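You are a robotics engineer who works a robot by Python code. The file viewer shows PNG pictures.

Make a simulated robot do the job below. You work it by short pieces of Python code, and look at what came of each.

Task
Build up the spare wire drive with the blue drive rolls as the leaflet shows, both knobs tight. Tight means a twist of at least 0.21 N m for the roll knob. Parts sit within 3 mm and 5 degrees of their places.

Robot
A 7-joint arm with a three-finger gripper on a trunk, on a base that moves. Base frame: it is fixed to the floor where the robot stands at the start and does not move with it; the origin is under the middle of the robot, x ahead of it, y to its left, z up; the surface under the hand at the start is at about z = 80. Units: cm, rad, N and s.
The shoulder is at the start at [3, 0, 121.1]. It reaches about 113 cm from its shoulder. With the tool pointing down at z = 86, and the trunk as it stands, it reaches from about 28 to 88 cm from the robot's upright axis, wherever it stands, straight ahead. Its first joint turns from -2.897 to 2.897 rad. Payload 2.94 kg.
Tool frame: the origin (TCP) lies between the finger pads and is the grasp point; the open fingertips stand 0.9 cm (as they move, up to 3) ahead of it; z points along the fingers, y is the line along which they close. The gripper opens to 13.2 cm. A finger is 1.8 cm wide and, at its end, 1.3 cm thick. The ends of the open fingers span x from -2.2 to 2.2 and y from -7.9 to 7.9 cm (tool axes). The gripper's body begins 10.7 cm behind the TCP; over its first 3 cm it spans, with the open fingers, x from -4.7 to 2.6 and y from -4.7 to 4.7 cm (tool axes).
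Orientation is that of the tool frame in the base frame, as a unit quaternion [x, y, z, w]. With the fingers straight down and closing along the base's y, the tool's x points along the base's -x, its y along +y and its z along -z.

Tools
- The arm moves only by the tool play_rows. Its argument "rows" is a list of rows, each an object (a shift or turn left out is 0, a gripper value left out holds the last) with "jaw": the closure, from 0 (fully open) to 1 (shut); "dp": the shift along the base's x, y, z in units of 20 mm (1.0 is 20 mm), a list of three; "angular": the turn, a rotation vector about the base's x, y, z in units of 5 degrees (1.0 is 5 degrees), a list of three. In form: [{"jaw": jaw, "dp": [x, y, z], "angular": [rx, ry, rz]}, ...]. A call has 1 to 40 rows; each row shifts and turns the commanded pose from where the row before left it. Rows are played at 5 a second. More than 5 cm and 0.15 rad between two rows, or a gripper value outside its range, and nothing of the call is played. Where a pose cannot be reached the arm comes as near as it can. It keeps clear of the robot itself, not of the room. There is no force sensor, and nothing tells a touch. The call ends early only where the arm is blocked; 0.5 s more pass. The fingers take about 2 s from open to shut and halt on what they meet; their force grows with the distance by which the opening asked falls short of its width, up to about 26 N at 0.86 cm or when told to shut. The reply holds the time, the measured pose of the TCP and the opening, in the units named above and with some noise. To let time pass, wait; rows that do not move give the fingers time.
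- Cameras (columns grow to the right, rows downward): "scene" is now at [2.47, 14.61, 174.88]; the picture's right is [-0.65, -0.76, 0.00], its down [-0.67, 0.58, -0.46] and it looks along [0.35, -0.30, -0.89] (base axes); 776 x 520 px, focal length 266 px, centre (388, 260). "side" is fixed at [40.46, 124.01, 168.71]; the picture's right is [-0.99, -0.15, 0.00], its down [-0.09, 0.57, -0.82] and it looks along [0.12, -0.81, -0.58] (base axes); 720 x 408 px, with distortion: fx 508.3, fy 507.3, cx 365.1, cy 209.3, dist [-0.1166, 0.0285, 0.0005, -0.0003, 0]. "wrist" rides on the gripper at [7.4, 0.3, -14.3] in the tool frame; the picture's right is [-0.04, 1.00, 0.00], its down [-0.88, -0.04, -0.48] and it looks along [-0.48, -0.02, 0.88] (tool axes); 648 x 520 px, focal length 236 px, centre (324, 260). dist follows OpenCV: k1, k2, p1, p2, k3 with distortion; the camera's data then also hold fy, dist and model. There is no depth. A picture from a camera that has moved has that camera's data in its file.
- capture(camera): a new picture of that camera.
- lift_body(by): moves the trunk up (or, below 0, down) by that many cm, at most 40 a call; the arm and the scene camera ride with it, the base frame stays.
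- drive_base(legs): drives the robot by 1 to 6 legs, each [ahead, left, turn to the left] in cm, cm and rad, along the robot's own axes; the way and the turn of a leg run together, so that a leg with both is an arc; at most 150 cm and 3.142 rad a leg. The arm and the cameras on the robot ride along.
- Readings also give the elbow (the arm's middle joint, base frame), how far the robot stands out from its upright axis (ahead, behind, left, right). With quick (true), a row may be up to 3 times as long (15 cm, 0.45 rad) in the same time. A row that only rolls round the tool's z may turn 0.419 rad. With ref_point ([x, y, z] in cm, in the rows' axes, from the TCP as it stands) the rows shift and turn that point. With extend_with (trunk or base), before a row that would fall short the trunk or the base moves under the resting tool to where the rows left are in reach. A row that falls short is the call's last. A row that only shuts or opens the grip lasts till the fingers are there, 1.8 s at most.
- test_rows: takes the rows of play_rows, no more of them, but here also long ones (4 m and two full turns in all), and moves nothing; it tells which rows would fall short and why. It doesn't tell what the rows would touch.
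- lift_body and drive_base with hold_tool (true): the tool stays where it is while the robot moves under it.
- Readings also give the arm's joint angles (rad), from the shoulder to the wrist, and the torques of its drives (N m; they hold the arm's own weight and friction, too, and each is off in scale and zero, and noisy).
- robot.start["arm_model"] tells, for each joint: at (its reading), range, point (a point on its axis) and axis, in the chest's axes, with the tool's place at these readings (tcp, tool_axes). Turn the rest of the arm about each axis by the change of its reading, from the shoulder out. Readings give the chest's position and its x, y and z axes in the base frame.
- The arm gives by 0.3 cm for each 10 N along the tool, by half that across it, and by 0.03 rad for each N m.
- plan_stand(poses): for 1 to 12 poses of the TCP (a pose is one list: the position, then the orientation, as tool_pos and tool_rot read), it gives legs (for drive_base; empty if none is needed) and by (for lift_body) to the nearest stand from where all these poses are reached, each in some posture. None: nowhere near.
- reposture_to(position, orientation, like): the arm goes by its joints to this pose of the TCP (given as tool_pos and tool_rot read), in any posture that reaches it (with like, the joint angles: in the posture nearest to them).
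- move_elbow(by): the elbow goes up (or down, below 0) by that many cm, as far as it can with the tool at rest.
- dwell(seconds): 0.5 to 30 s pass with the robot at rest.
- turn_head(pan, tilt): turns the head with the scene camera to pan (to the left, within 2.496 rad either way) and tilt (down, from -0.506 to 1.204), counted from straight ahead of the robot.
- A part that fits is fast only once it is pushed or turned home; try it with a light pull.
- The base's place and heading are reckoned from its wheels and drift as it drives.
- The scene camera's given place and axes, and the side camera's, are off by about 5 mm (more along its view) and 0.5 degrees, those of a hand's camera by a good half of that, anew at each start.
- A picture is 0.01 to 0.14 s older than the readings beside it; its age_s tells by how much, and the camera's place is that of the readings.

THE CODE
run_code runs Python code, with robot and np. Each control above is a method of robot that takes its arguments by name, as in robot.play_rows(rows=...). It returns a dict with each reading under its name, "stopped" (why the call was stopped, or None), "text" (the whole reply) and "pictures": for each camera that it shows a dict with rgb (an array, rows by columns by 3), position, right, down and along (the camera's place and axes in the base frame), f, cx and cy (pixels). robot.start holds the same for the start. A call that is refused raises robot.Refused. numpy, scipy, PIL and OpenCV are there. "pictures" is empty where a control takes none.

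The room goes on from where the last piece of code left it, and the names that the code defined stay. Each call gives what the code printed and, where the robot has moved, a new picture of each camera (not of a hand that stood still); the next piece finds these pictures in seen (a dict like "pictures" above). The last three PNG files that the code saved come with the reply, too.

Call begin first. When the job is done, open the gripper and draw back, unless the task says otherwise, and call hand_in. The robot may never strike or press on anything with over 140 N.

Request:
begin()

```text
The code runs in /workdir/runs/start0.
t: 0.0
tool_pos: [42.21, -26.63, 115.0]
tool_rot: [0.0, 1.0, 0.0, -0.001]
opening: 13.21
joint angles: [0.6, -0.086, 0.496, 1.773, 0.002, 0.958, -0.6]
joint torques: [-0.79, -17.31, -20.31, -12.07, 0.08, 0.07, 0.13]
elbow: [11.94, -6.24, 162.05]
trunk travel left (down, up): [-27.5, 26.5]
robot x, y, heading: [0.11, 0.24, -0.002]
stands out: [48.6, 27.0, 27.0, 35.5]
chest position: [0.35, -0.07, 120.94]
chest axes: [[1.0, 0.0, -0.0029], [0.0, 1.0, 0.0007], [0.0029, -0.0007, 1.0]]
head pan, tilt: [-0.709, 1.091]
at 0 s; pictures: scene, wrist, side
```

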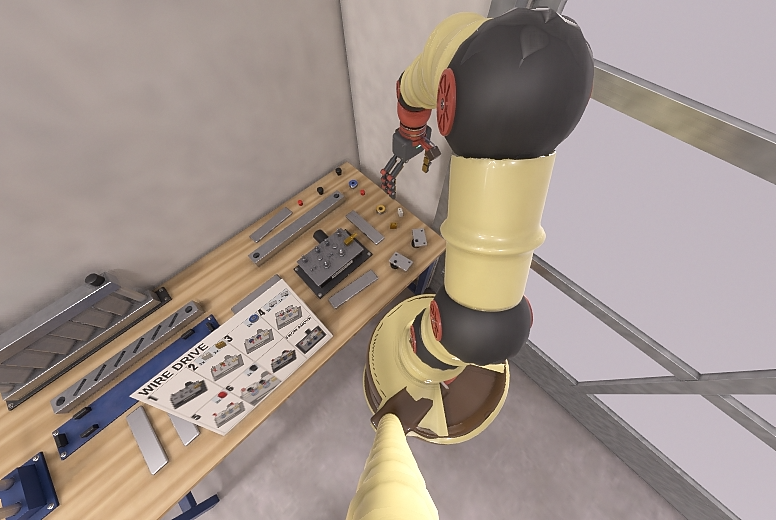

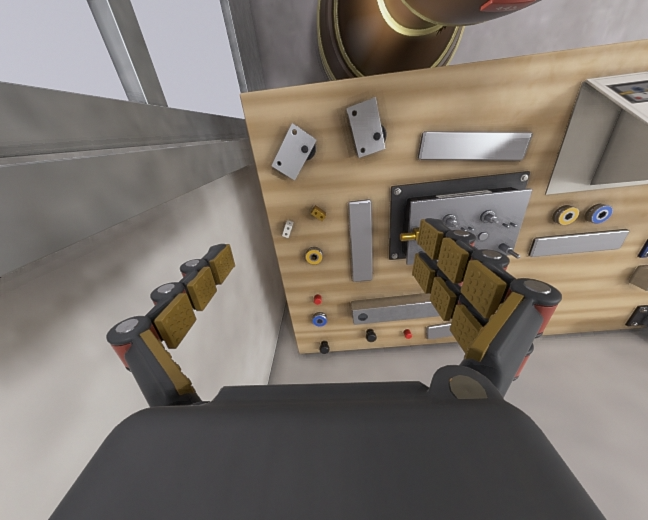

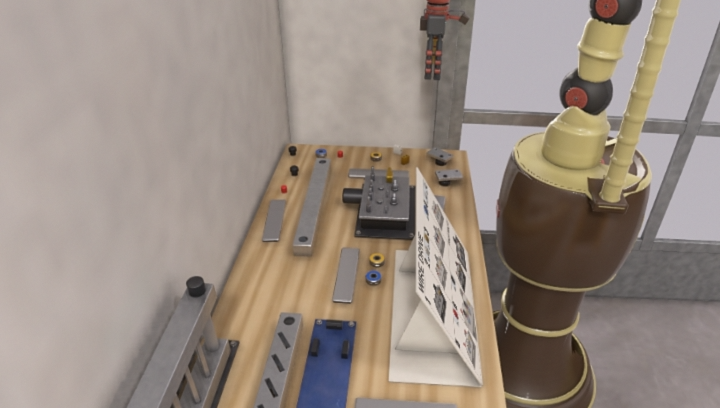

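```python
import cv2, json
from PIL import Image
print(robot.start.keys())
print(robot.start['arm_model'])
for k,v in robot.start['pictures'].items():
    print(k,{a:b for a,b in v.items() if a!='rgb'})
def crop(p,box,s,name):
    im=Image.fromarray(p['rgb'] if isinstance(p,dict) else p).crop(box)
    im=im.resize((int(im.width*s),int(im.height*s)),Image.BICUBIC); im.save(name)
P=robot.start['pictures']
crop(P['scene'],(120,260,350,450),5,'a.png')
crop(P['wrist'],(240,80,648,380),3.5,'b.png')
```

```text
dict_keys(['stopped', 'text', 't', 'tool_pos', 'tool_rot', 'opening', 'joint angles', 'joint torques', 'elbow', 'trunk travel left (down, up)', 'robot x, y, heading', 'stands out', 'chest position', 'chest axes', 'head pan, tilt', 'pictures', 'arm_model'])
{'at': [0.59987, -0.08587, 0.49532, 1.77273, 0.00122, 0.95784, -0.60074], 'range': [[-2.86234, 2.86234], [-1.46608, 2.05949], [-0.45379, 1.65806], [0.03491, 2.56563], [-2.86234, 2.86234], [-2.00713, 2.00713], [-3.00197, 3.00197]], 'point': [[2.7, 0.07, -17.68], [2.65, 0.09, 0.12], [1.0, 1.19, 22.39], [11.44, -5.98, 41.28], [22.35, -13.44, 37.14], [41.36, -26.43, 21.09], [41.4, -26.43, 14.09]], 'axis': [[0.0029, -0.0007, -1.0], [0.5646, 0.8254, 0.0011], [0.5646, 0.8254, 0.0011], [0.5646, 0.8254, 0.0011], [0.6775, -0.4627, -0.5717], [0.5652, 0.825, 0.0021], [0.0047, -0.0007, -1.0]], 'slides': [False, False, False, False, False, False, False], 'tcp': [41.49, -26.44, -5.71], 'tool_axes': [[-1.0, 0.0, -0.0047], [0.0, 1.0, -0.0007], [0.0047, -0.0007, -1.0]]}
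scene {'position': array([  2.47,  14.61, 174.88]), 'right': array([-0.6514, -0.7587,  0.0014]), 'down': array([-0.6743,  0.5781, -0.4594]), 'along': array([ 0.3478, -0.3002, -0.8882]), 'f': 266.3, 'cx': 388.0, 'cy': 260.0, 'age_s': 0.047}
wrist {'position': array([ 34.88, -26.35, 129.3 ]), 'right': array([0.0433, 0.9991, 0.0014]), 'down': array([ 0.879 , -0.0388,  0.4753]), 'along': array([ 0.4749, -0.0194, -0.8798]), 'f': 235.9, 'cx': 324.0, 'cy': 260.0, 'age_s': 0.041}
side {'position': array([ 40.46, 124.01, 168.71]), 'right': array([-0.9885, -0.1509,  0.    ]), 'down': array([-0.0872,  0.5709, -0.8164]), 'along': array([ 0.1232, -0.807 , -0.5775]), 'f': 508.3, 'cx': 365.1, 'cy': 209.3, 'fy': 507.3, 'dist': array([-0.1166,  0.0285,  0.0005, -0.0003,  0.    ]), 'model': 'radial', 'age_s': 0.067}
at 0 s; pictures: a.png, b.png
```

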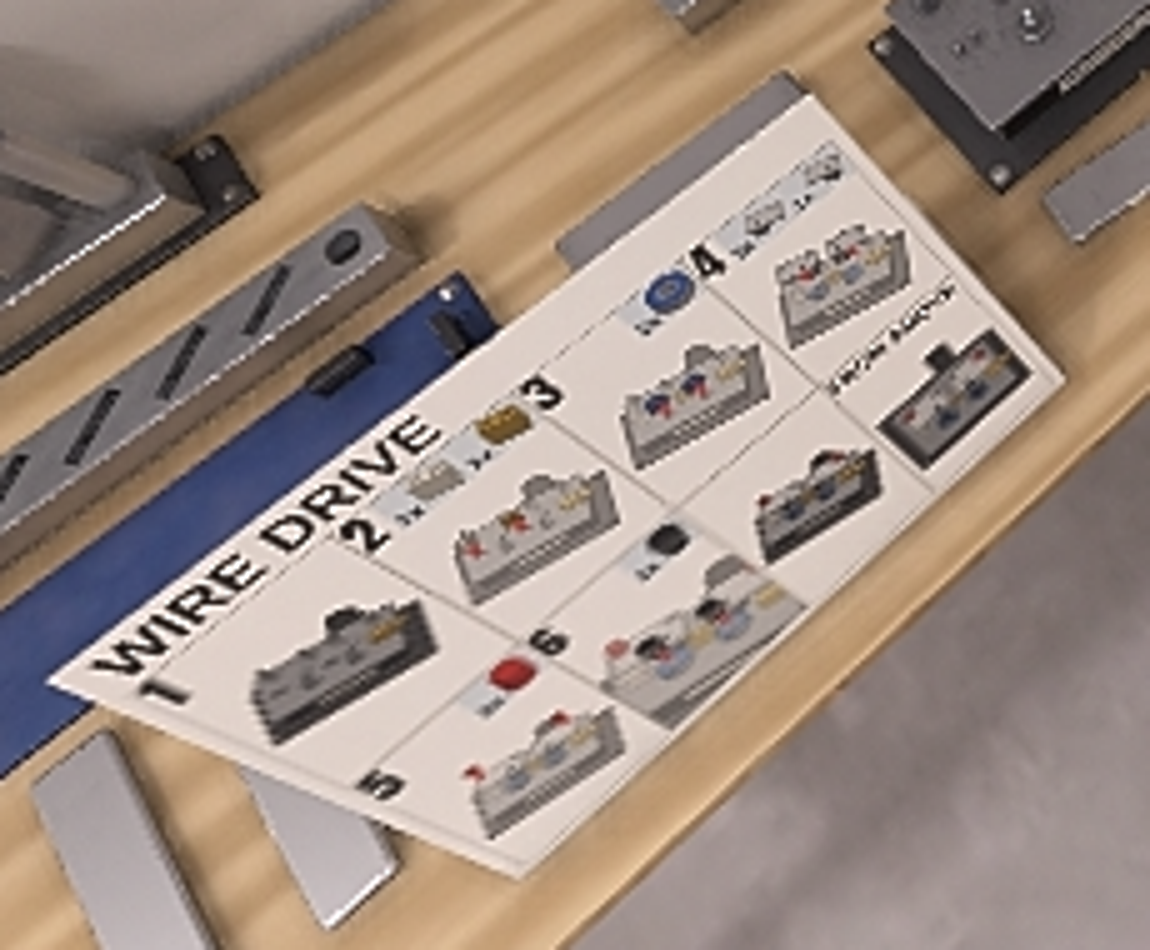

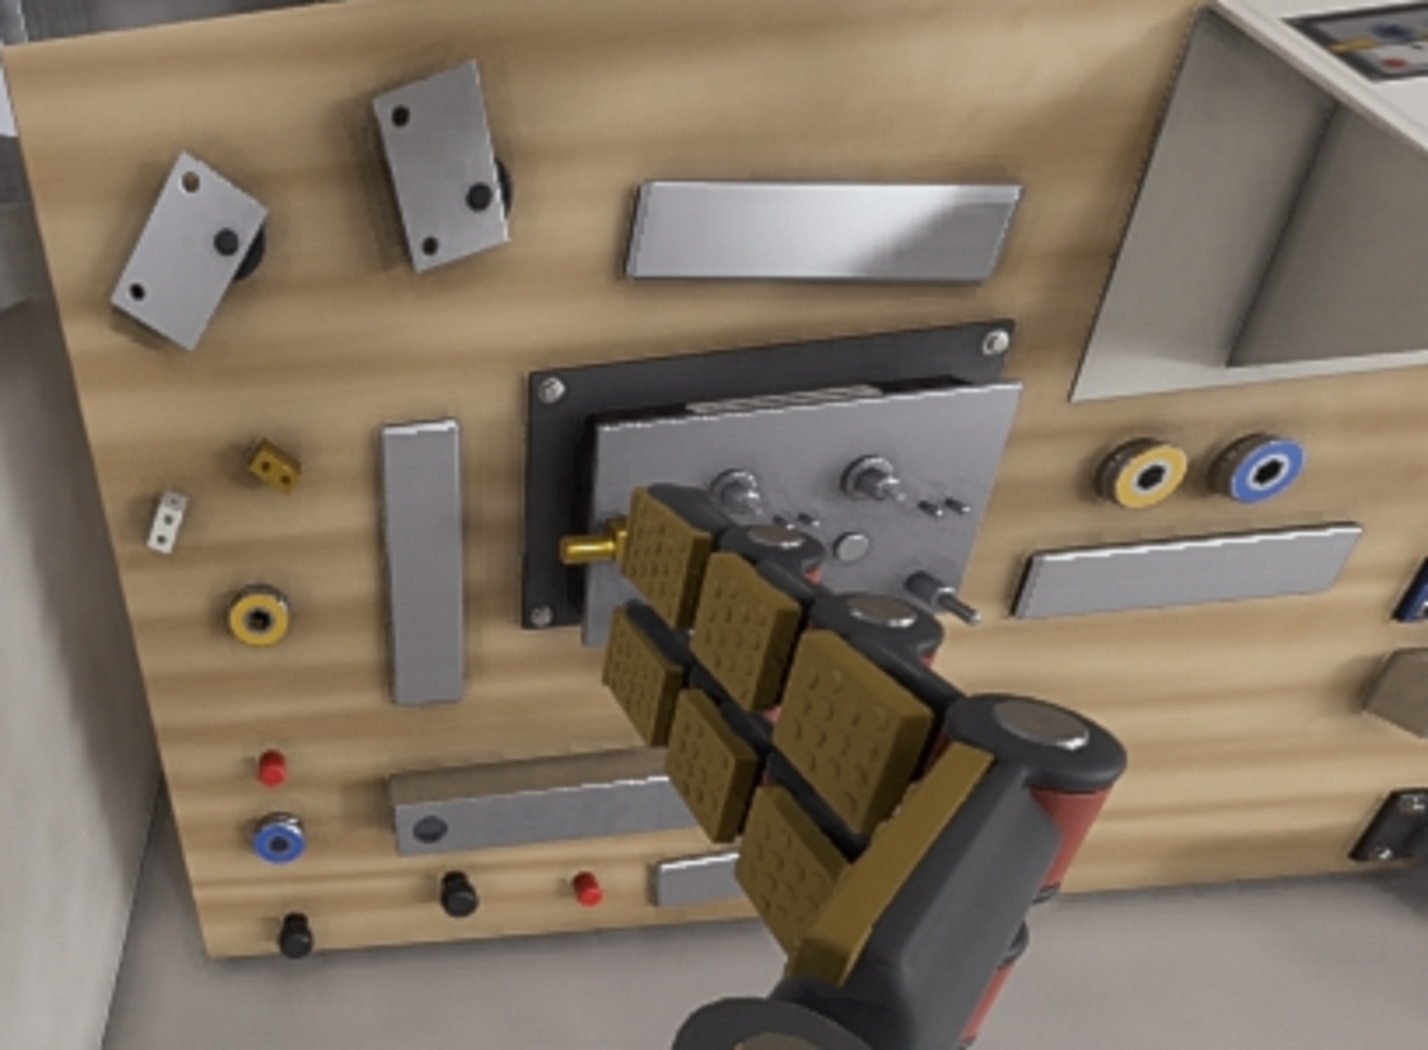

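```python
from scipy.spatial.transform import Rotation as Rot
np.set_printoptions(precision=3,suppress=True,linewidth=150)
def ray(p,u,v):
    if 'dist' in p:
        K=np.array([[p['f'],0,p['cx']],[0,p.get('fy',p['f']),p['cy']],[0,0,1]])
        x,y=cv2.undistortPoints(np.array([[[u,v]]],float),K,np.array(p['dist']))[0,0]
    else:
        x=(u-p['cx'])/p['f']; y=(v-p['cy'])/p['f']
    d=np.array(p['along'])+x*np.array(p['right'])+y*np.array(p['down'])
    return np.array(p['position'],float),d/np.linalg.norm(d)
def onz(p,u,v,z):
    o,d=ray(p,u,v); return o+d*(z-o[2])/d[2]
def proj(p,X):
    X=np.atleast_2d(X)-np.array(p['position'])
    c=np.stack([X@p['right'],X@p['down'],X@p['along']],1)
    if 'dist' in p:
        K=np.array([[p['f'],0,p['cx']],[0,p.get('fy',p['f']),p['cy']],[0,0,1]])
        return cv2.projectPoints(c,np.zeros(3),np.zeros(3),K,np.array(p['dist']))[0][:,0]
    return c[:,:2]/c[:,2:]*p['f']+[p['cx'],p['cy']]
def tri(obs):
    A=np.zeros((3,3));b=np.zeros(3);R=[]
    for p,u,v in obs:
        o,d=ray(p,u,v);M=np.eye(3)-np.outer(d,d);A+=M;b+=M@o;R.append((o,M))
    X=np.linalg.solve(A,b)
    return X,[round(float(np.linalg.norm(M@(X-o))),3) for o,M in R]
sc,wr,sd=P['scene'],P['wrist'],P['side']
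print('yellow roll',tri([(sc,381,208),(wr,313.5,256.5),(sd,376,155)]))
print('blue roll',tri([(sc,354,183),(wr,320,320),(sd,321,152)]))
print('blue roll2',tri([(wr,601,214),(sd,374,276)]))
print('leaf TL',tri([(sc,130,396),(sd,418,298)]))
print('leaf TR',tri([(sc,281,279),(sd,417,168)]))
print('leaf BR',tri([(sc,333,336),(sd,466,247)]))
print('leaf BL',tri([(sc,224,435),(sd,481,385)]))
for n,(u,v) in dict(c1=(240,93),c2=(299,353),bp1=(391,186),bp2=(530,172),bp3=(389,259),arm1=(294,151),arm2=(366,127),br=(318,213),wh=(288,229),red1=(318,299),red2=(407,333),k1=(324,347),k2=(371,335)).items():
    print(n,onz(wr,u,v,80.5))
```

```text
yellow roll (array([ 59.84 , -30.248,  82.152]), [0.719, 0.688, 0.348])
blue roll (array([ 79.327, -30.014,  81.751]), [0.937, 0.92, 0.416])
blue roll2 (array([52.368, 30.685, 81.634]), [0.087, 0.087])
leaf TL (array([ 41.309,  59.968, 105.117]), [0.5, 0.5])
leaf TR (array([ 44.075,  18.035, 106.455]), [0.072, 0.072])
leaf BR (array([29.208, 16.459, 82.099]), [0.361, 0.361])
leaf BL (array([26.597, 58.27 , 79.969]), [0.256, 0.256])
c1 [ 28.351 -40.295  80.5  ]
c2 [ 92.437 -36.255  80.5  ]
bp1 [ 44.913 -13.229  80.5  ]
bp2 [43.421 13.745 80.5  ]
bp3 [ 61.627 -12.173  80.5  ]
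arm1 [ 37.687 -32.054  80.5  ]
arm2 [ 34.328 -18.68   80.5  ]
br [ 49.836 -28.207  80.5  ]
wh [ 53.147 -34.985  80.5  ]
red1 [ 72.587 -29.47   80.5  ]
red2 [85.674 -5.015 80.5  ]
k1 [ 90.23  -28.685  80.5  ]
k2 [ 85.997 -15.14   80.5  ]
at 0 s; pictures: none, as the robot has not moved
```

```python
import time
S={'r':robot.start}
def upd(r):
    if 'tool_pos' in r: S['r']=r
    return r
def pos(): return np.array(S['r']['tool_pos'],float)
def rot(): return Rot.from_quat(S['r']['tool_rot'])
R0=Rot.from_quat([0,1,0,0])
def down(yaw=0,pitch=0,roll=0):
    # yaw about base z (deg); pitch>0: fingers lean ahead (+x before yaw)
    return Rot.from_euler('z',yaw,degrees=True)*Rot.from_euler('y',-pitch,degrees=True)*Rot.from_euler('x',roll,degrees=True)*R0
def mkrows(p0,r0,p1,r1,step=4.0,astep=0.12,jaw=None):
    d=np.array(p1,float)-p0; w=(r1*r0.inv()).as_rotvec()
    n=int(max(1,np.ceil(np.linalg.norm(d)/step),np.ceil(np.linalg.norm(w)/astep)))
    row={'dp':(d/n/2).tolist(),'angular':(np.degrees(w)/n/5).tolist()}
    if jaw is not None: row['jaw']=float(jaw)
    return [dict(row) for _ in range(n)]
def brief(r):
    e=(Rot.from_quat(r['tool_rot'])*R0.inv()).as_euler('xyz',degrees=True)
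    print('t',r['t'],'pos',r['tool_pos'],'rpy',e.round(2),'open',r['opening'],'q',r['joint angles'],'tq',r['joint torques'],'STOP '+str(r['stopped']) if r['stopped'] else '')
def play(rows,**k):
    for i in range(0,len(rows),40):
        r=upd(robot.play_rows(rows=rows[i:i+40],**k))
        if r['stopped']: print('STOPPED',r['text']); break
    return r
def goto(p,r=None,step=4.0,astep=0.12,jaw=None,v=True,**k):
    r=rot() if r is None else r
    res=play(mkrows(pos(),rot(),p,r,step,astep,jaw),**k)
    if v: brief(res)
    return res
def test(ws):
    p,r=pos(),rot();rows=[]
    for p1,r1 in ws:
        rows+=mkrows(p,r,p1,r1,400,3);p,r=np.array(p1,float),r1
    print(robot.test_rows(rows=rows)['text'])
test([((45,-5,120),down()),((40,36,122),down()),((25,36,112),down(0,25)),((26,37,100),down(4,30))])
r=robot.capture(camera='wrist');print(r.keys(),r['text'])
```

```text
every row is in reach
dict_keys(['stopped', 'text', 'taken', 'pictures']) taken
at 0 s; pictures: scene, wrist, side
```

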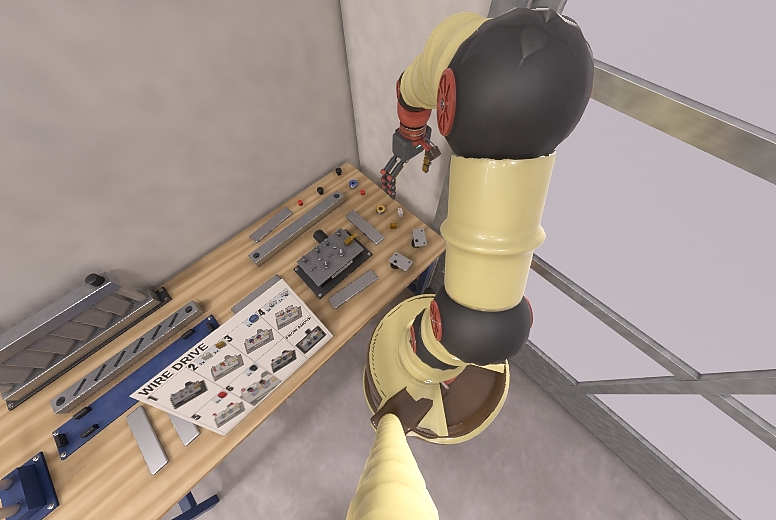

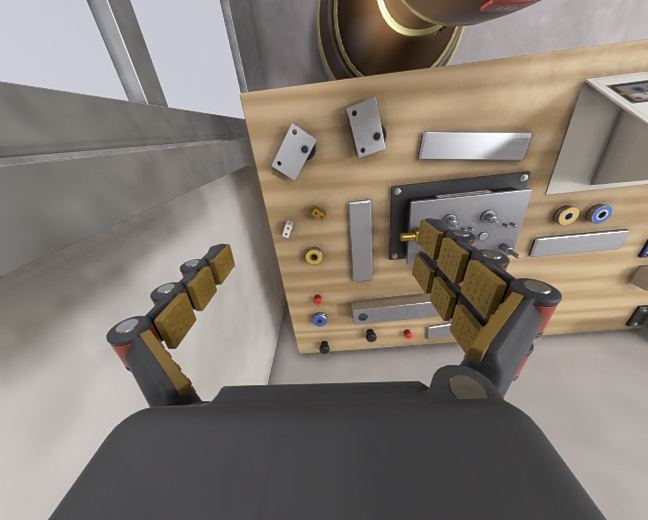

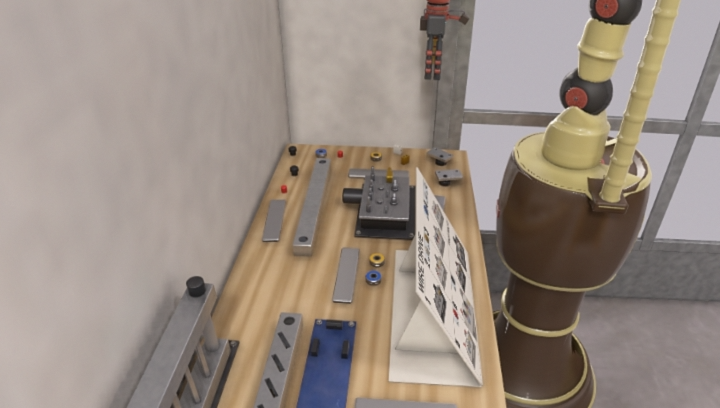

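```python
PIC={}
def snap(name,cam='wrist',n=1):
    ims=[]
    for i in range(n):
        p=robot.capture(camera=cam)['pictures'][cam]; ims.append(p['rgb'].astype(np.float32))
    p=dict(p); p['rgb']=np.clip(np.mean(ims,0)+.5,0,255).astype(np.uint8); p['tp']=pos(); p['tr']=rot(); p['open']=S['r']['opening']; p['q']=S['r']['joint angles']
    PIC[name]=p; return p
def view(p,name,box=None,s=2,flip=False):
    im=Image.fromarray(p['rgb'])
    if box: im=im.crop(box)
    im=im.resize((int(im.width*s),int(im.height*s)),Image.LANCZOS)
    if flip: im=im.rotate(180)
    im.save(name)
snap('s0')
goto((48,-2,118),down()); p=snap('top1')
goto((40,36,122),down()); 
goto((25,36,112),down(0,25)); p=snap('leaf0')
view(p,'a.png',s=2,flip=True)
view(PIC['top1'],'b.png',s=2,flip=True)
```

```text
t 2.0 pos [47.81, -1.92, 118.05] rpy [-0.23  0.23 -0.  ] open 13.21 q [0.044, -0.159, 0.468, 1.815, -0.003, 1.016, -0.042] tq [-0.68, -15.0, -19.56, -12.9, 0.14, -0.08, 0.12] 
t 5.2 pos [40.19, 36.28, 122.05] rpy [ 0.11 -0.23 -0.11] open 13.21 q [-0.773, -0.012, 0.4, 1.616, -0.002, 1.131, 0.775] tq [-0.35, -19.1, -21.2, -13.51, 0.18, -0.18, 0.07] 
t 7.3 pos [24.8, 35.72, 112.15] rpy [ -0.05 -24.96   0.25] open 13.21 q [-1.286, -0.325, 0.651, 2.007, -0.616, 0.777, 1.724] tq [-1.02, -11.83, -18.9, -11.29, -0.56, 0.12, 0.12]
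at 7 s; pictures: scene, wrist, side, a.png, b.png
```

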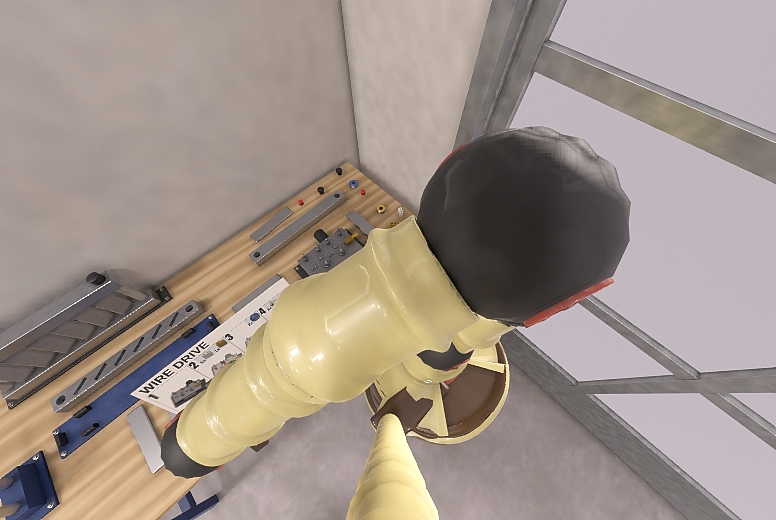

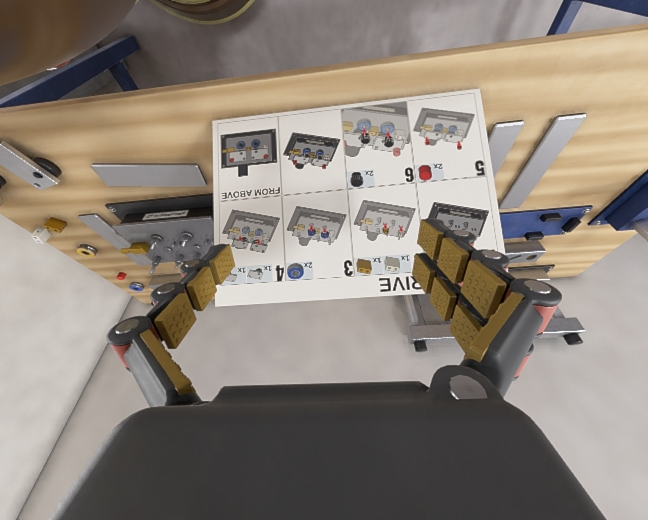

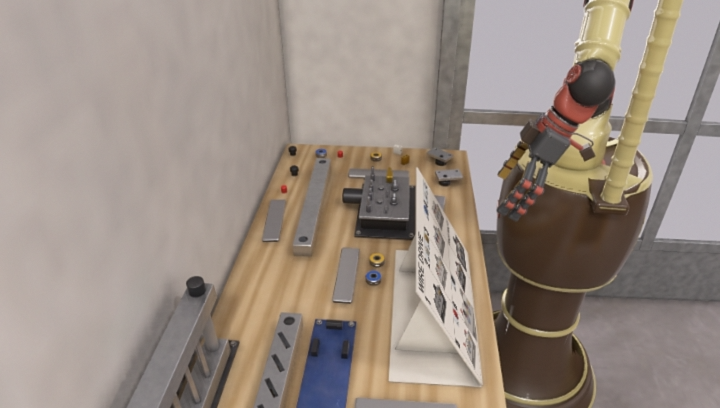

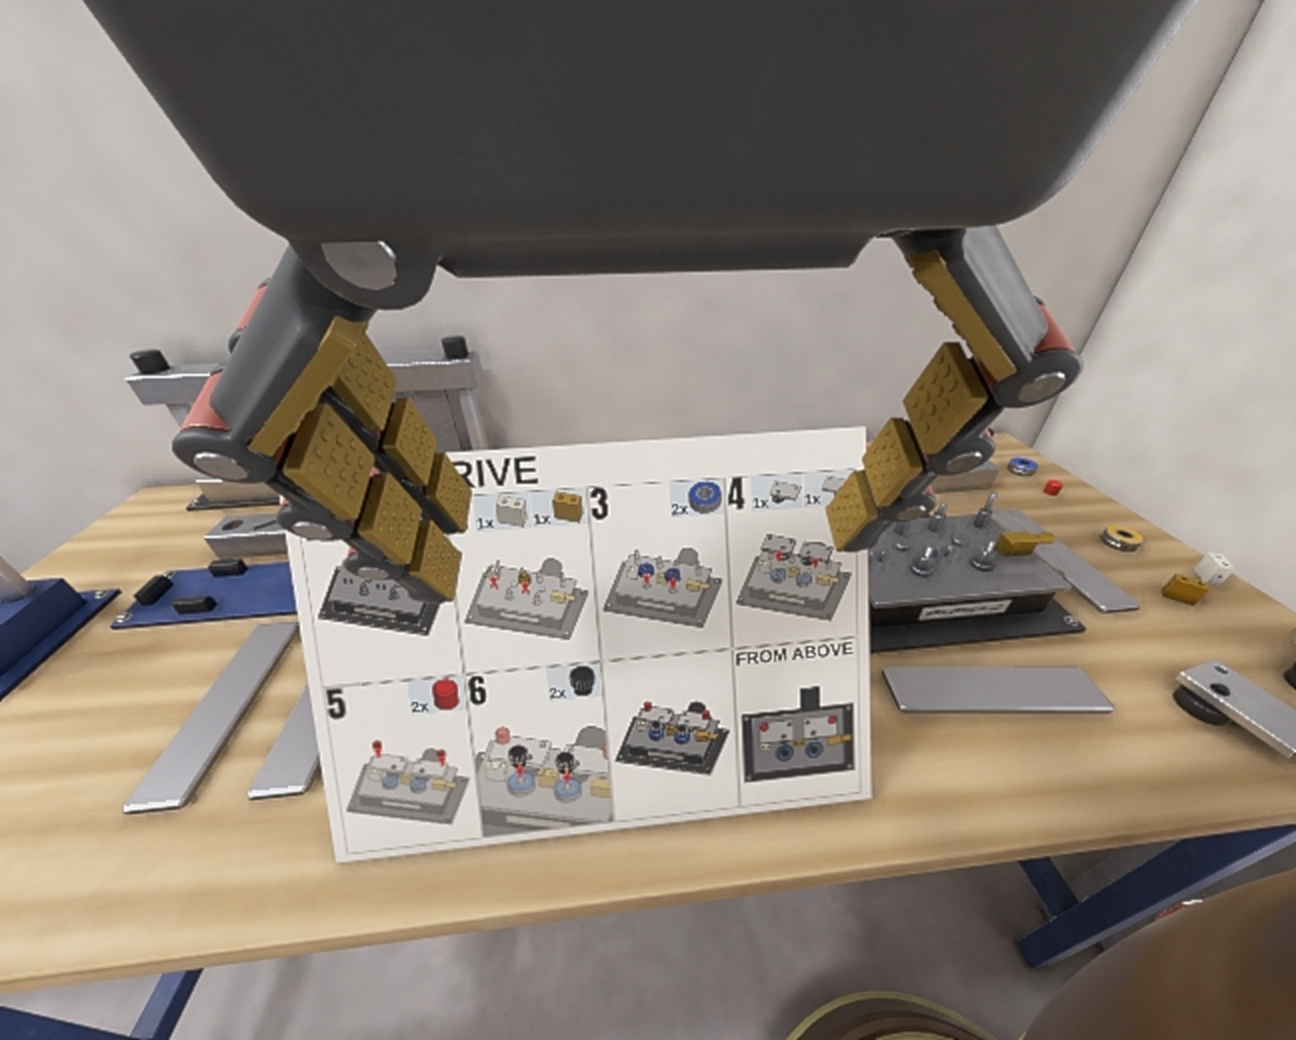

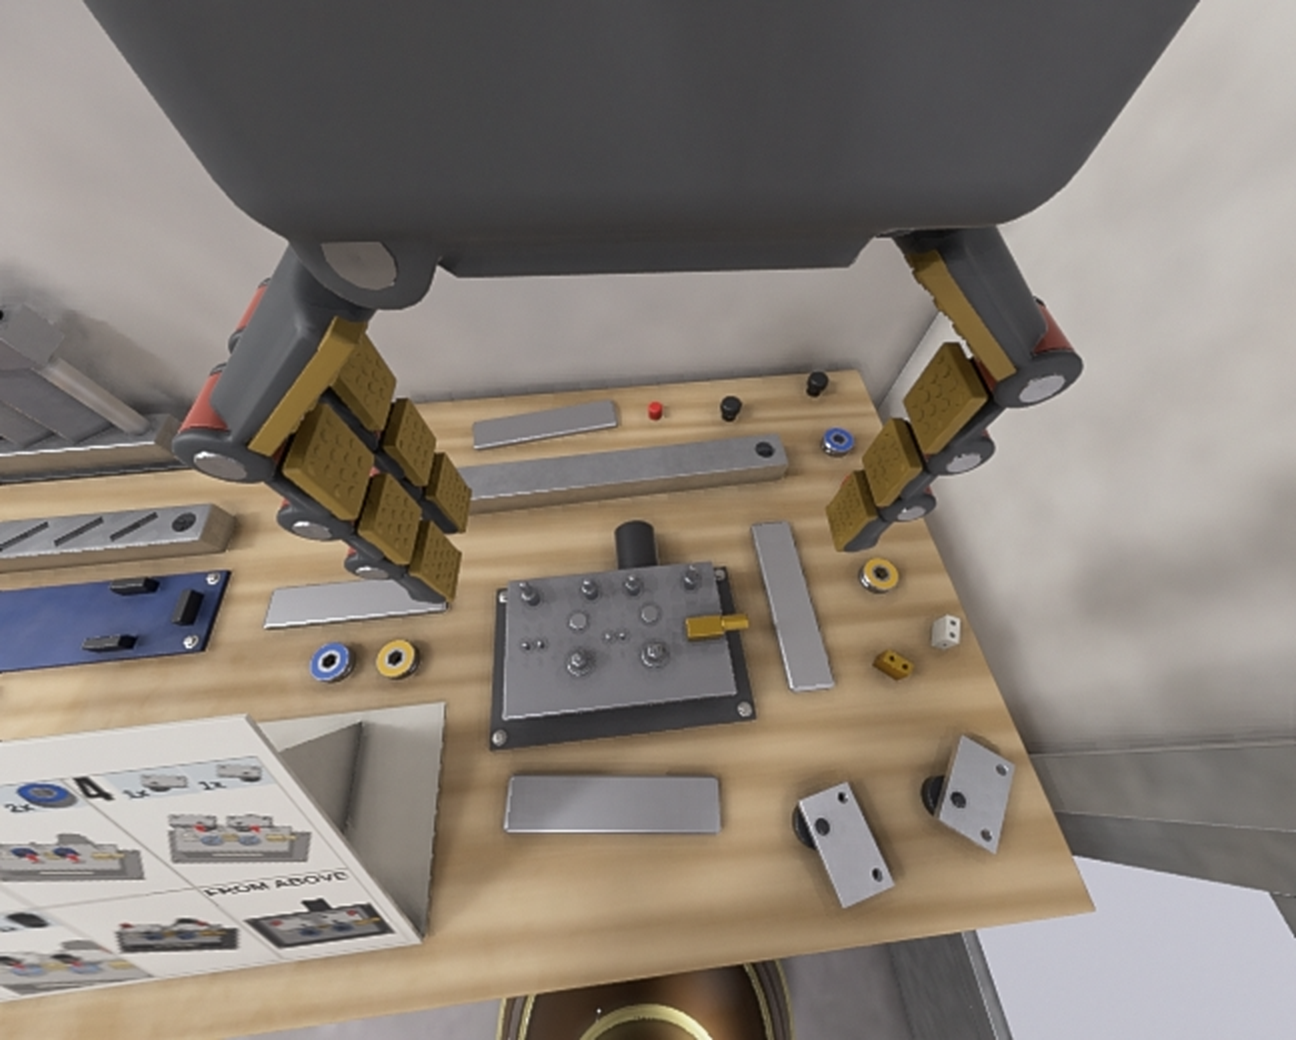

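```python
l0,t1=PIC['leaf0'],PIC['top1']
BR,e=tri([(l0,213,120),(t1,438,48.5),(sc,333,336)]);print(BR,e)
TR,e=tri([(l0,215.5,306),(t1,524,162),(sc,281,279)]);print(TR,e)
BL,e=tri([(l0,480,89),(sd,481,385),(sc,224,435)]);print(BL,e)
ex=(BR-BL);ey=TR-BR;n=np.cross(ex,ey);n/=np.linalg.norm(n);print(np.linalg.norm(ex),np.linalg.norm(ey),n)
def leafpt(a,b): return BL+a*ex+b*ey
Rl=down(4,30)
zt=Rl.apply([0,0,1]);print(zt)
ws=[]
for a,b in [(0.4,0.78),(0.8,0.78),(0.8,0.4),(0.4,0.4)]:
    X=leafpt(a,b)+n*5; print(X); ws.append((X,Rl))
test(ws)
```

```text
[28.924 17.366 80.53 ] [0.523, 0.424, 0.85]
[ 44.094  18.378 106.232] [0.272, 0.247, 0.391]
[26.388 58.765 80.549] [0.866, 0.067, 0.847]
41.476000265555776 29.862997783827616 [-0.859 -0.053  0.509]
[ 0.499  0.035 -0.866]
[ 34.94   42.73  103.135]
[ 35.954  26.171 103.127]
[30.189 25.786 93.36 ]
[29.175 42.346 93.368]
every row is in reach
at 7 s; pictures: scene, wrist, side
```

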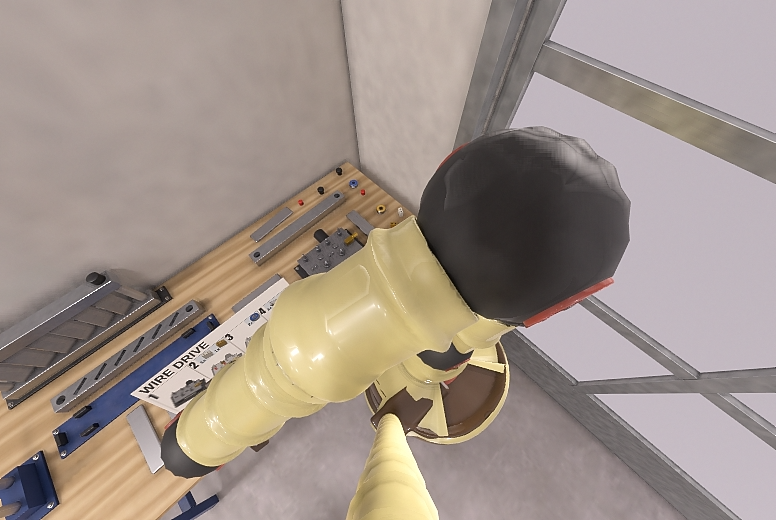

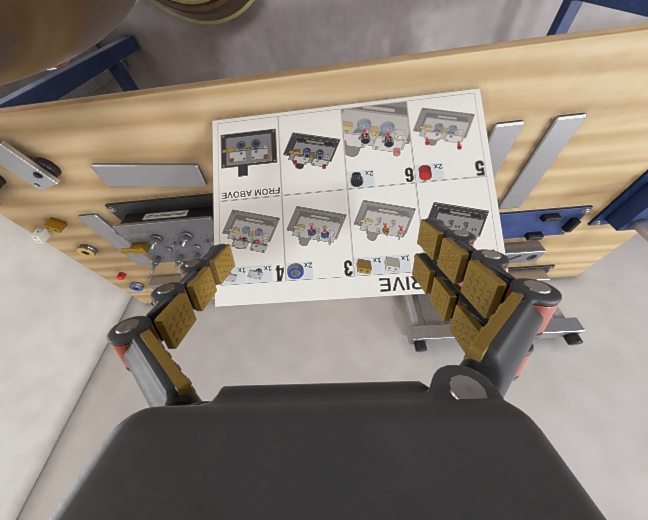

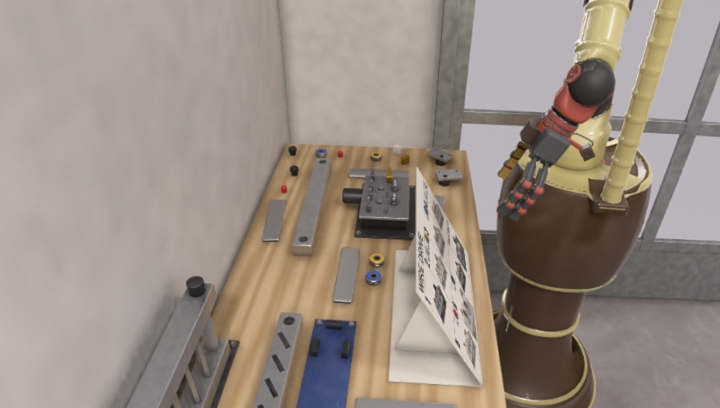

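```python
def rect(p,a0,a1,b0,b1,ppc=45):
    W=int((a1-a0)*41.5*ppc);H=int((b1-b0)*29.8*ppc)
    src=proj(p,[leafpt(a0,b1),leafpt(a1,b1),leafpt(a1,b0),leafpt(a0,b0)]).astype(np.float32)
    M=cv2.getPerspectiveTransform(src,np.float32([[0,0],[W,0],[W,H],[0,H]]))
    return cv2.warpPerspective(p['rgb'],M,(W,H),flags=cv2.INTER_LANCZOS4)
Rl=down(4,35)
goto(leafpt(0.38,0.85)+n*4.5,Rl); p=snap('L1',n=4)
Image.fromarray(rect(p,0.05,0.75,0.4,0.95,50)).save('a.png')
goto(leafpt(0.8,0.9)+n*4.5,Rl); p=snap('L2',n=4)
Image.fromarray(rect(p,0.48,1.02,0.4,0.95,60)).save('b.png')
goto(leafpt(0.8,0.5)+n*4.5,Rl); p=snap('L3',n=4)
Image.fromarray(rect(p,0.48,1.02,0.0,0.5,60)).save('c.png')
```

```text
t 8.5 pos [36.51, 43.4, 104.62] rpy [ -0.17 -34.58   4.01] open 13.21 q [-1.164, -0.075, 0.829, 1.717, -1.03, 0.634, 1.943] tq [-1.11, -19.04, -22.57, -10.63, -0.53, 0.37, 0.11] 
t 10.9 pos [38.24, 26.46, 105.92] rpy [  0.01 -35.53   4.09] open 13.21 q [-0.911, -0.443, 0.937, 2.033, -1.244, 0.475, 1.944] tq [-0.32, -10.03, -19.77, -10.43, -0.53, 0.29, 0.15] 
t 12.0 pos [32.23, 26.06, 95.57] rpy [  0.28 -35.43   3.64] open 13.21 q [-1.066, -0.534, 1.309, 1.941, -1.468, 0.51, 2.36] tq [-0.76, -9.79, -20.16, -7.8, -0.47, 0.96, 0.18]
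at 12 s; pictures: scene, wrist, side, a.png, b.png, c.png
```

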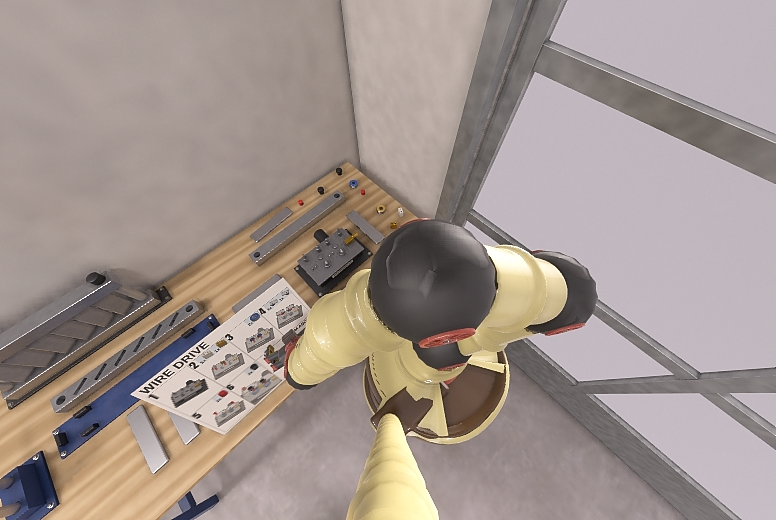

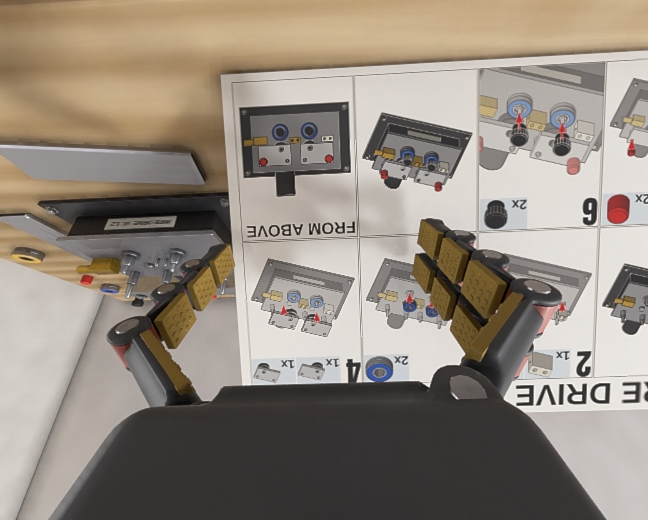

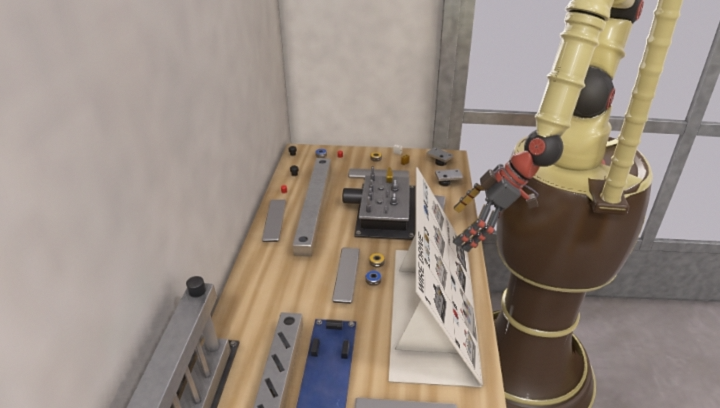

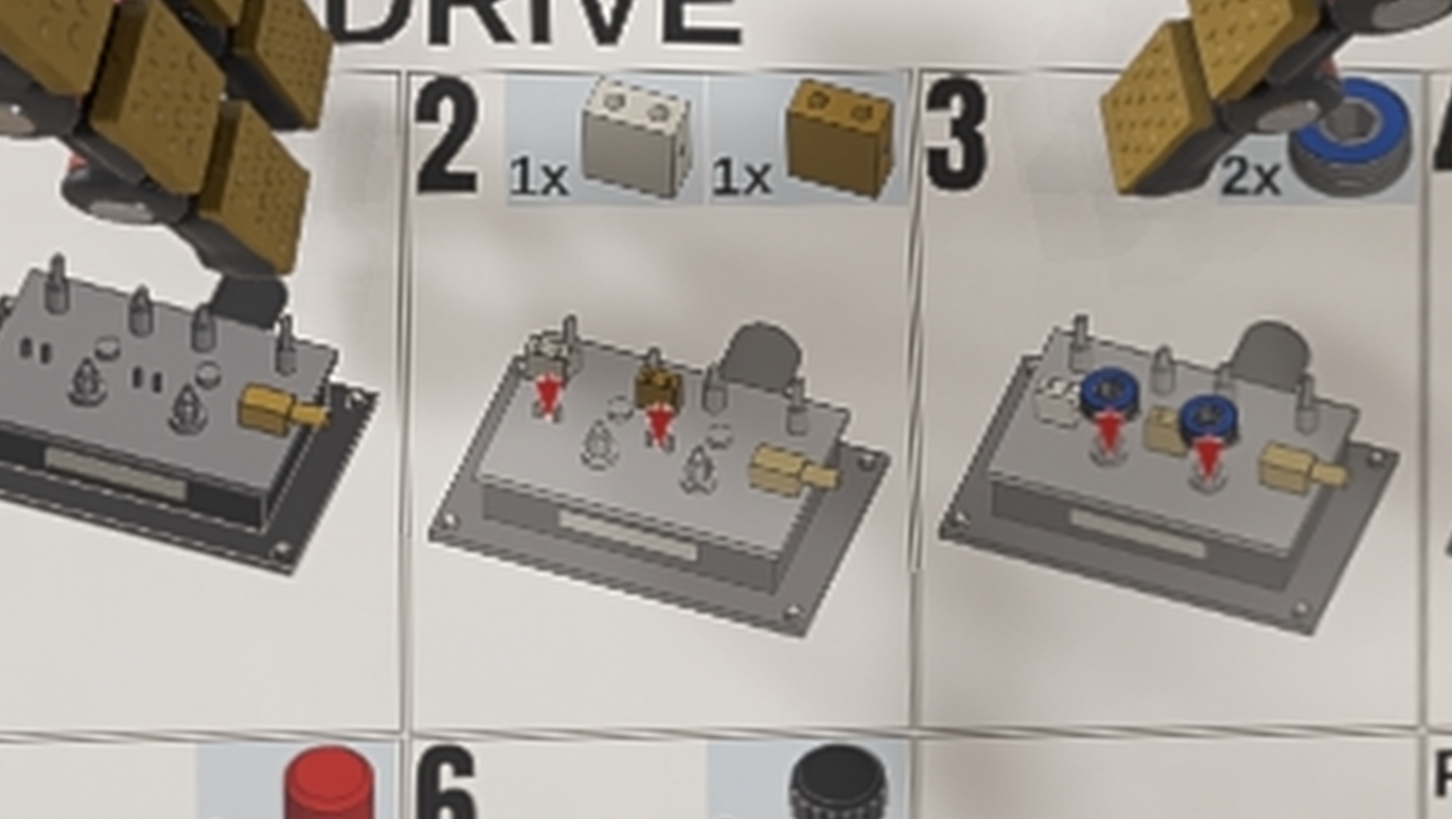

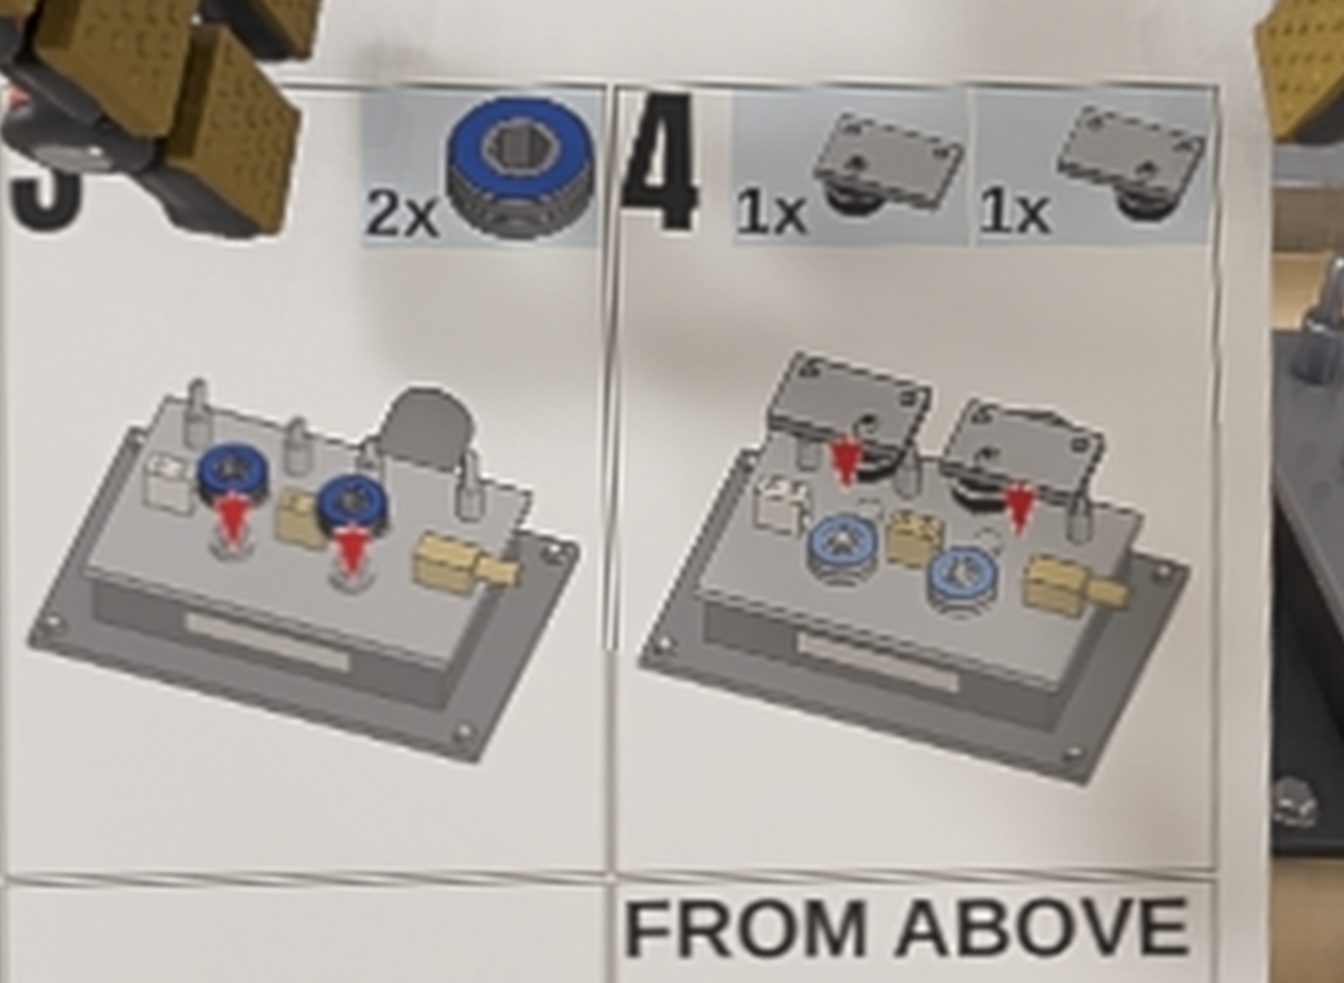

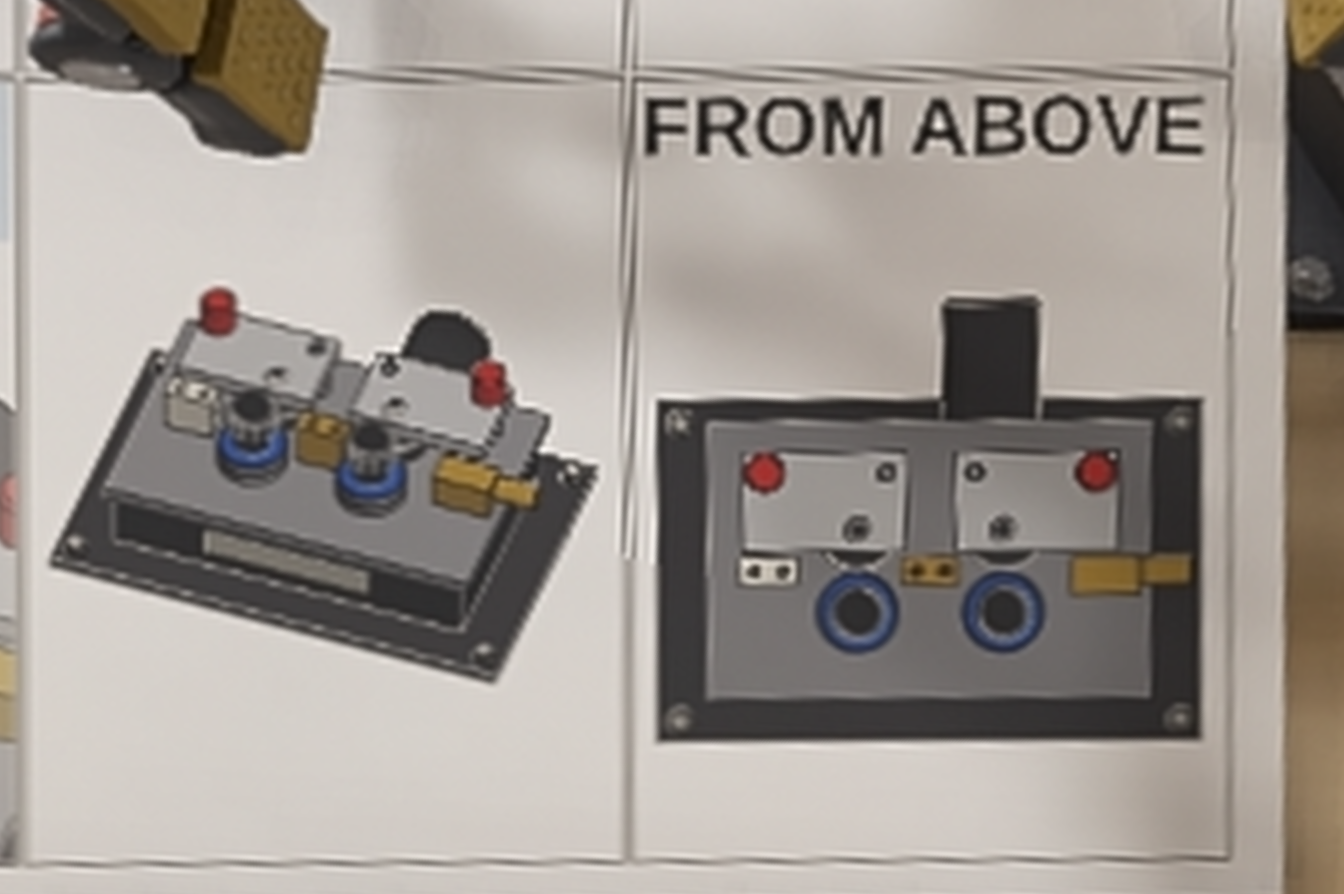

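```python
goto(leafpt(0.27,0.5)+n*4.5,Rl); p=snap('L4',n=4)
Image.fromarray(rect(p,0.0,0.53,0.0,0.5,60)).save('a.png')
goto(leafpt(0.2,0.9)+n*4.5,Rl); p=snap('L5',n=4)
Image.fromarray(rect(p,0.0,0.53,0.42,1.0,60)).save('b.png')
goto((30,40,118),down(0,10))
goto((48,10,120),down())
for i in range(6):
    r=upd(robot.dwell(seconds=0.5));brief(r)
```

```text
t 13.7 pos [30.87, 47.69, 95.73] rpy [ -0.07 -34.47   4.1 ] open 13.21 q [-1.307, 0.009, 1.086, 1.473, -1.077, 0.654, 2.147] tq [-0.49, -20.92, -22.85, -9.89, -0.73, 0.53, 0.22] 
t 15.2 pos [36.32, 51.23, 106.18] rpy [ -0.09 -34.94   4.12] open 13.21 q [-1.227, 0.017, 0.888, 1.447, -0.901, 0.735, 1.829] tq [-1.16, -23.52, -24.12, -11.63, -0.87, 0.32, 0.21] 
t 16.6 pos [30.23, 40.08, 117.85] rpy [ 0.22 -9.76  0.1 ] open 13.21 q [-1.058, -0.223, 0.646, 1.693, -0.183, 0.942, 1.159] tq [-1.07, -16.32, -21.77, -13.01, -0.23, -0.34, 0.15] 
t 19.3 pos [47.79, 9.78, 119.97] rpy [-0.23 -0.23  0.  ] open 13.21 q [-0.216, -0.215, 0.581, 1.702, -0.005, 1.068, 0.22] tq [-1.3, -15.5, -20.73, -12.75, 0.04, -0.03, 0.16] 
t 19.8 pos [47.76, 9.81, 119.99] rpy [-0.23 -0.34  0.  ] open 13.21 q [-0.218, -0.215, 0.581, 1.702, -0.007, 1.068, 0.22] tq [-0.56, -15.05, -20.68, -13.27, 0.11, -0.03, 0.08] 
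t 20.3 pos [47.76, 9.81, 119.99] rpy [-0.23 -0.34  0.  ] open 13.21 q [-0.218, -0.215, 0.581, 1.702, -0.007, 1.068, 0.22] tq [-0.67, -15.49, -20.7, -12.95, 0.1, -0.05, 0.12] 
t 20.8 pos [47.76, 9.81, 119.98] rpy [-0.23 -0.34  0.  ] open 13.21 q [-0.218, -0.215, 0.581, 1.702, -0.007, 1.068, 0.22] tq [-0.82, -15.49, -20.81, -12.88, 0.11, -0.03, 0.11] 
t 21.3 pos [47.76, 9.81, 119.98] rpy [-0.23 -0.34  0.  ] open 13.21 q [-0.218, -0.215, 0.581, 1.702, -0.007, 1.068, 0.22] tq [-0.8, -15.37, -20.58, -12.92, 0.11, -0.05, 0.09] 
t 21.8 pos [47.76, 9.81, 119.98] rpy [-0.23 -0.34  0.  ] open 13.21 q [-0.218, -0.215, 0.581, 1.702, -0.007, 1.068, 0.22] tq [-0.8, -15.22, -20.75, -12.97, 0.11, -0.04, 0.09] 
t 22.3 pos [47.76, 9.81, 119.98] rpy [-0.23 -0.34  0.  ] open 13.21 q [-0.218, -0.215, 0.581, 1.702, -0.007, 1.068, 0.22] tq [-0.72, -15.32, -20.73, -12.94, 0.11, -0.05, 0.11]
at 22 s; pictures: scene, wrist, side, a.png, b.png
```

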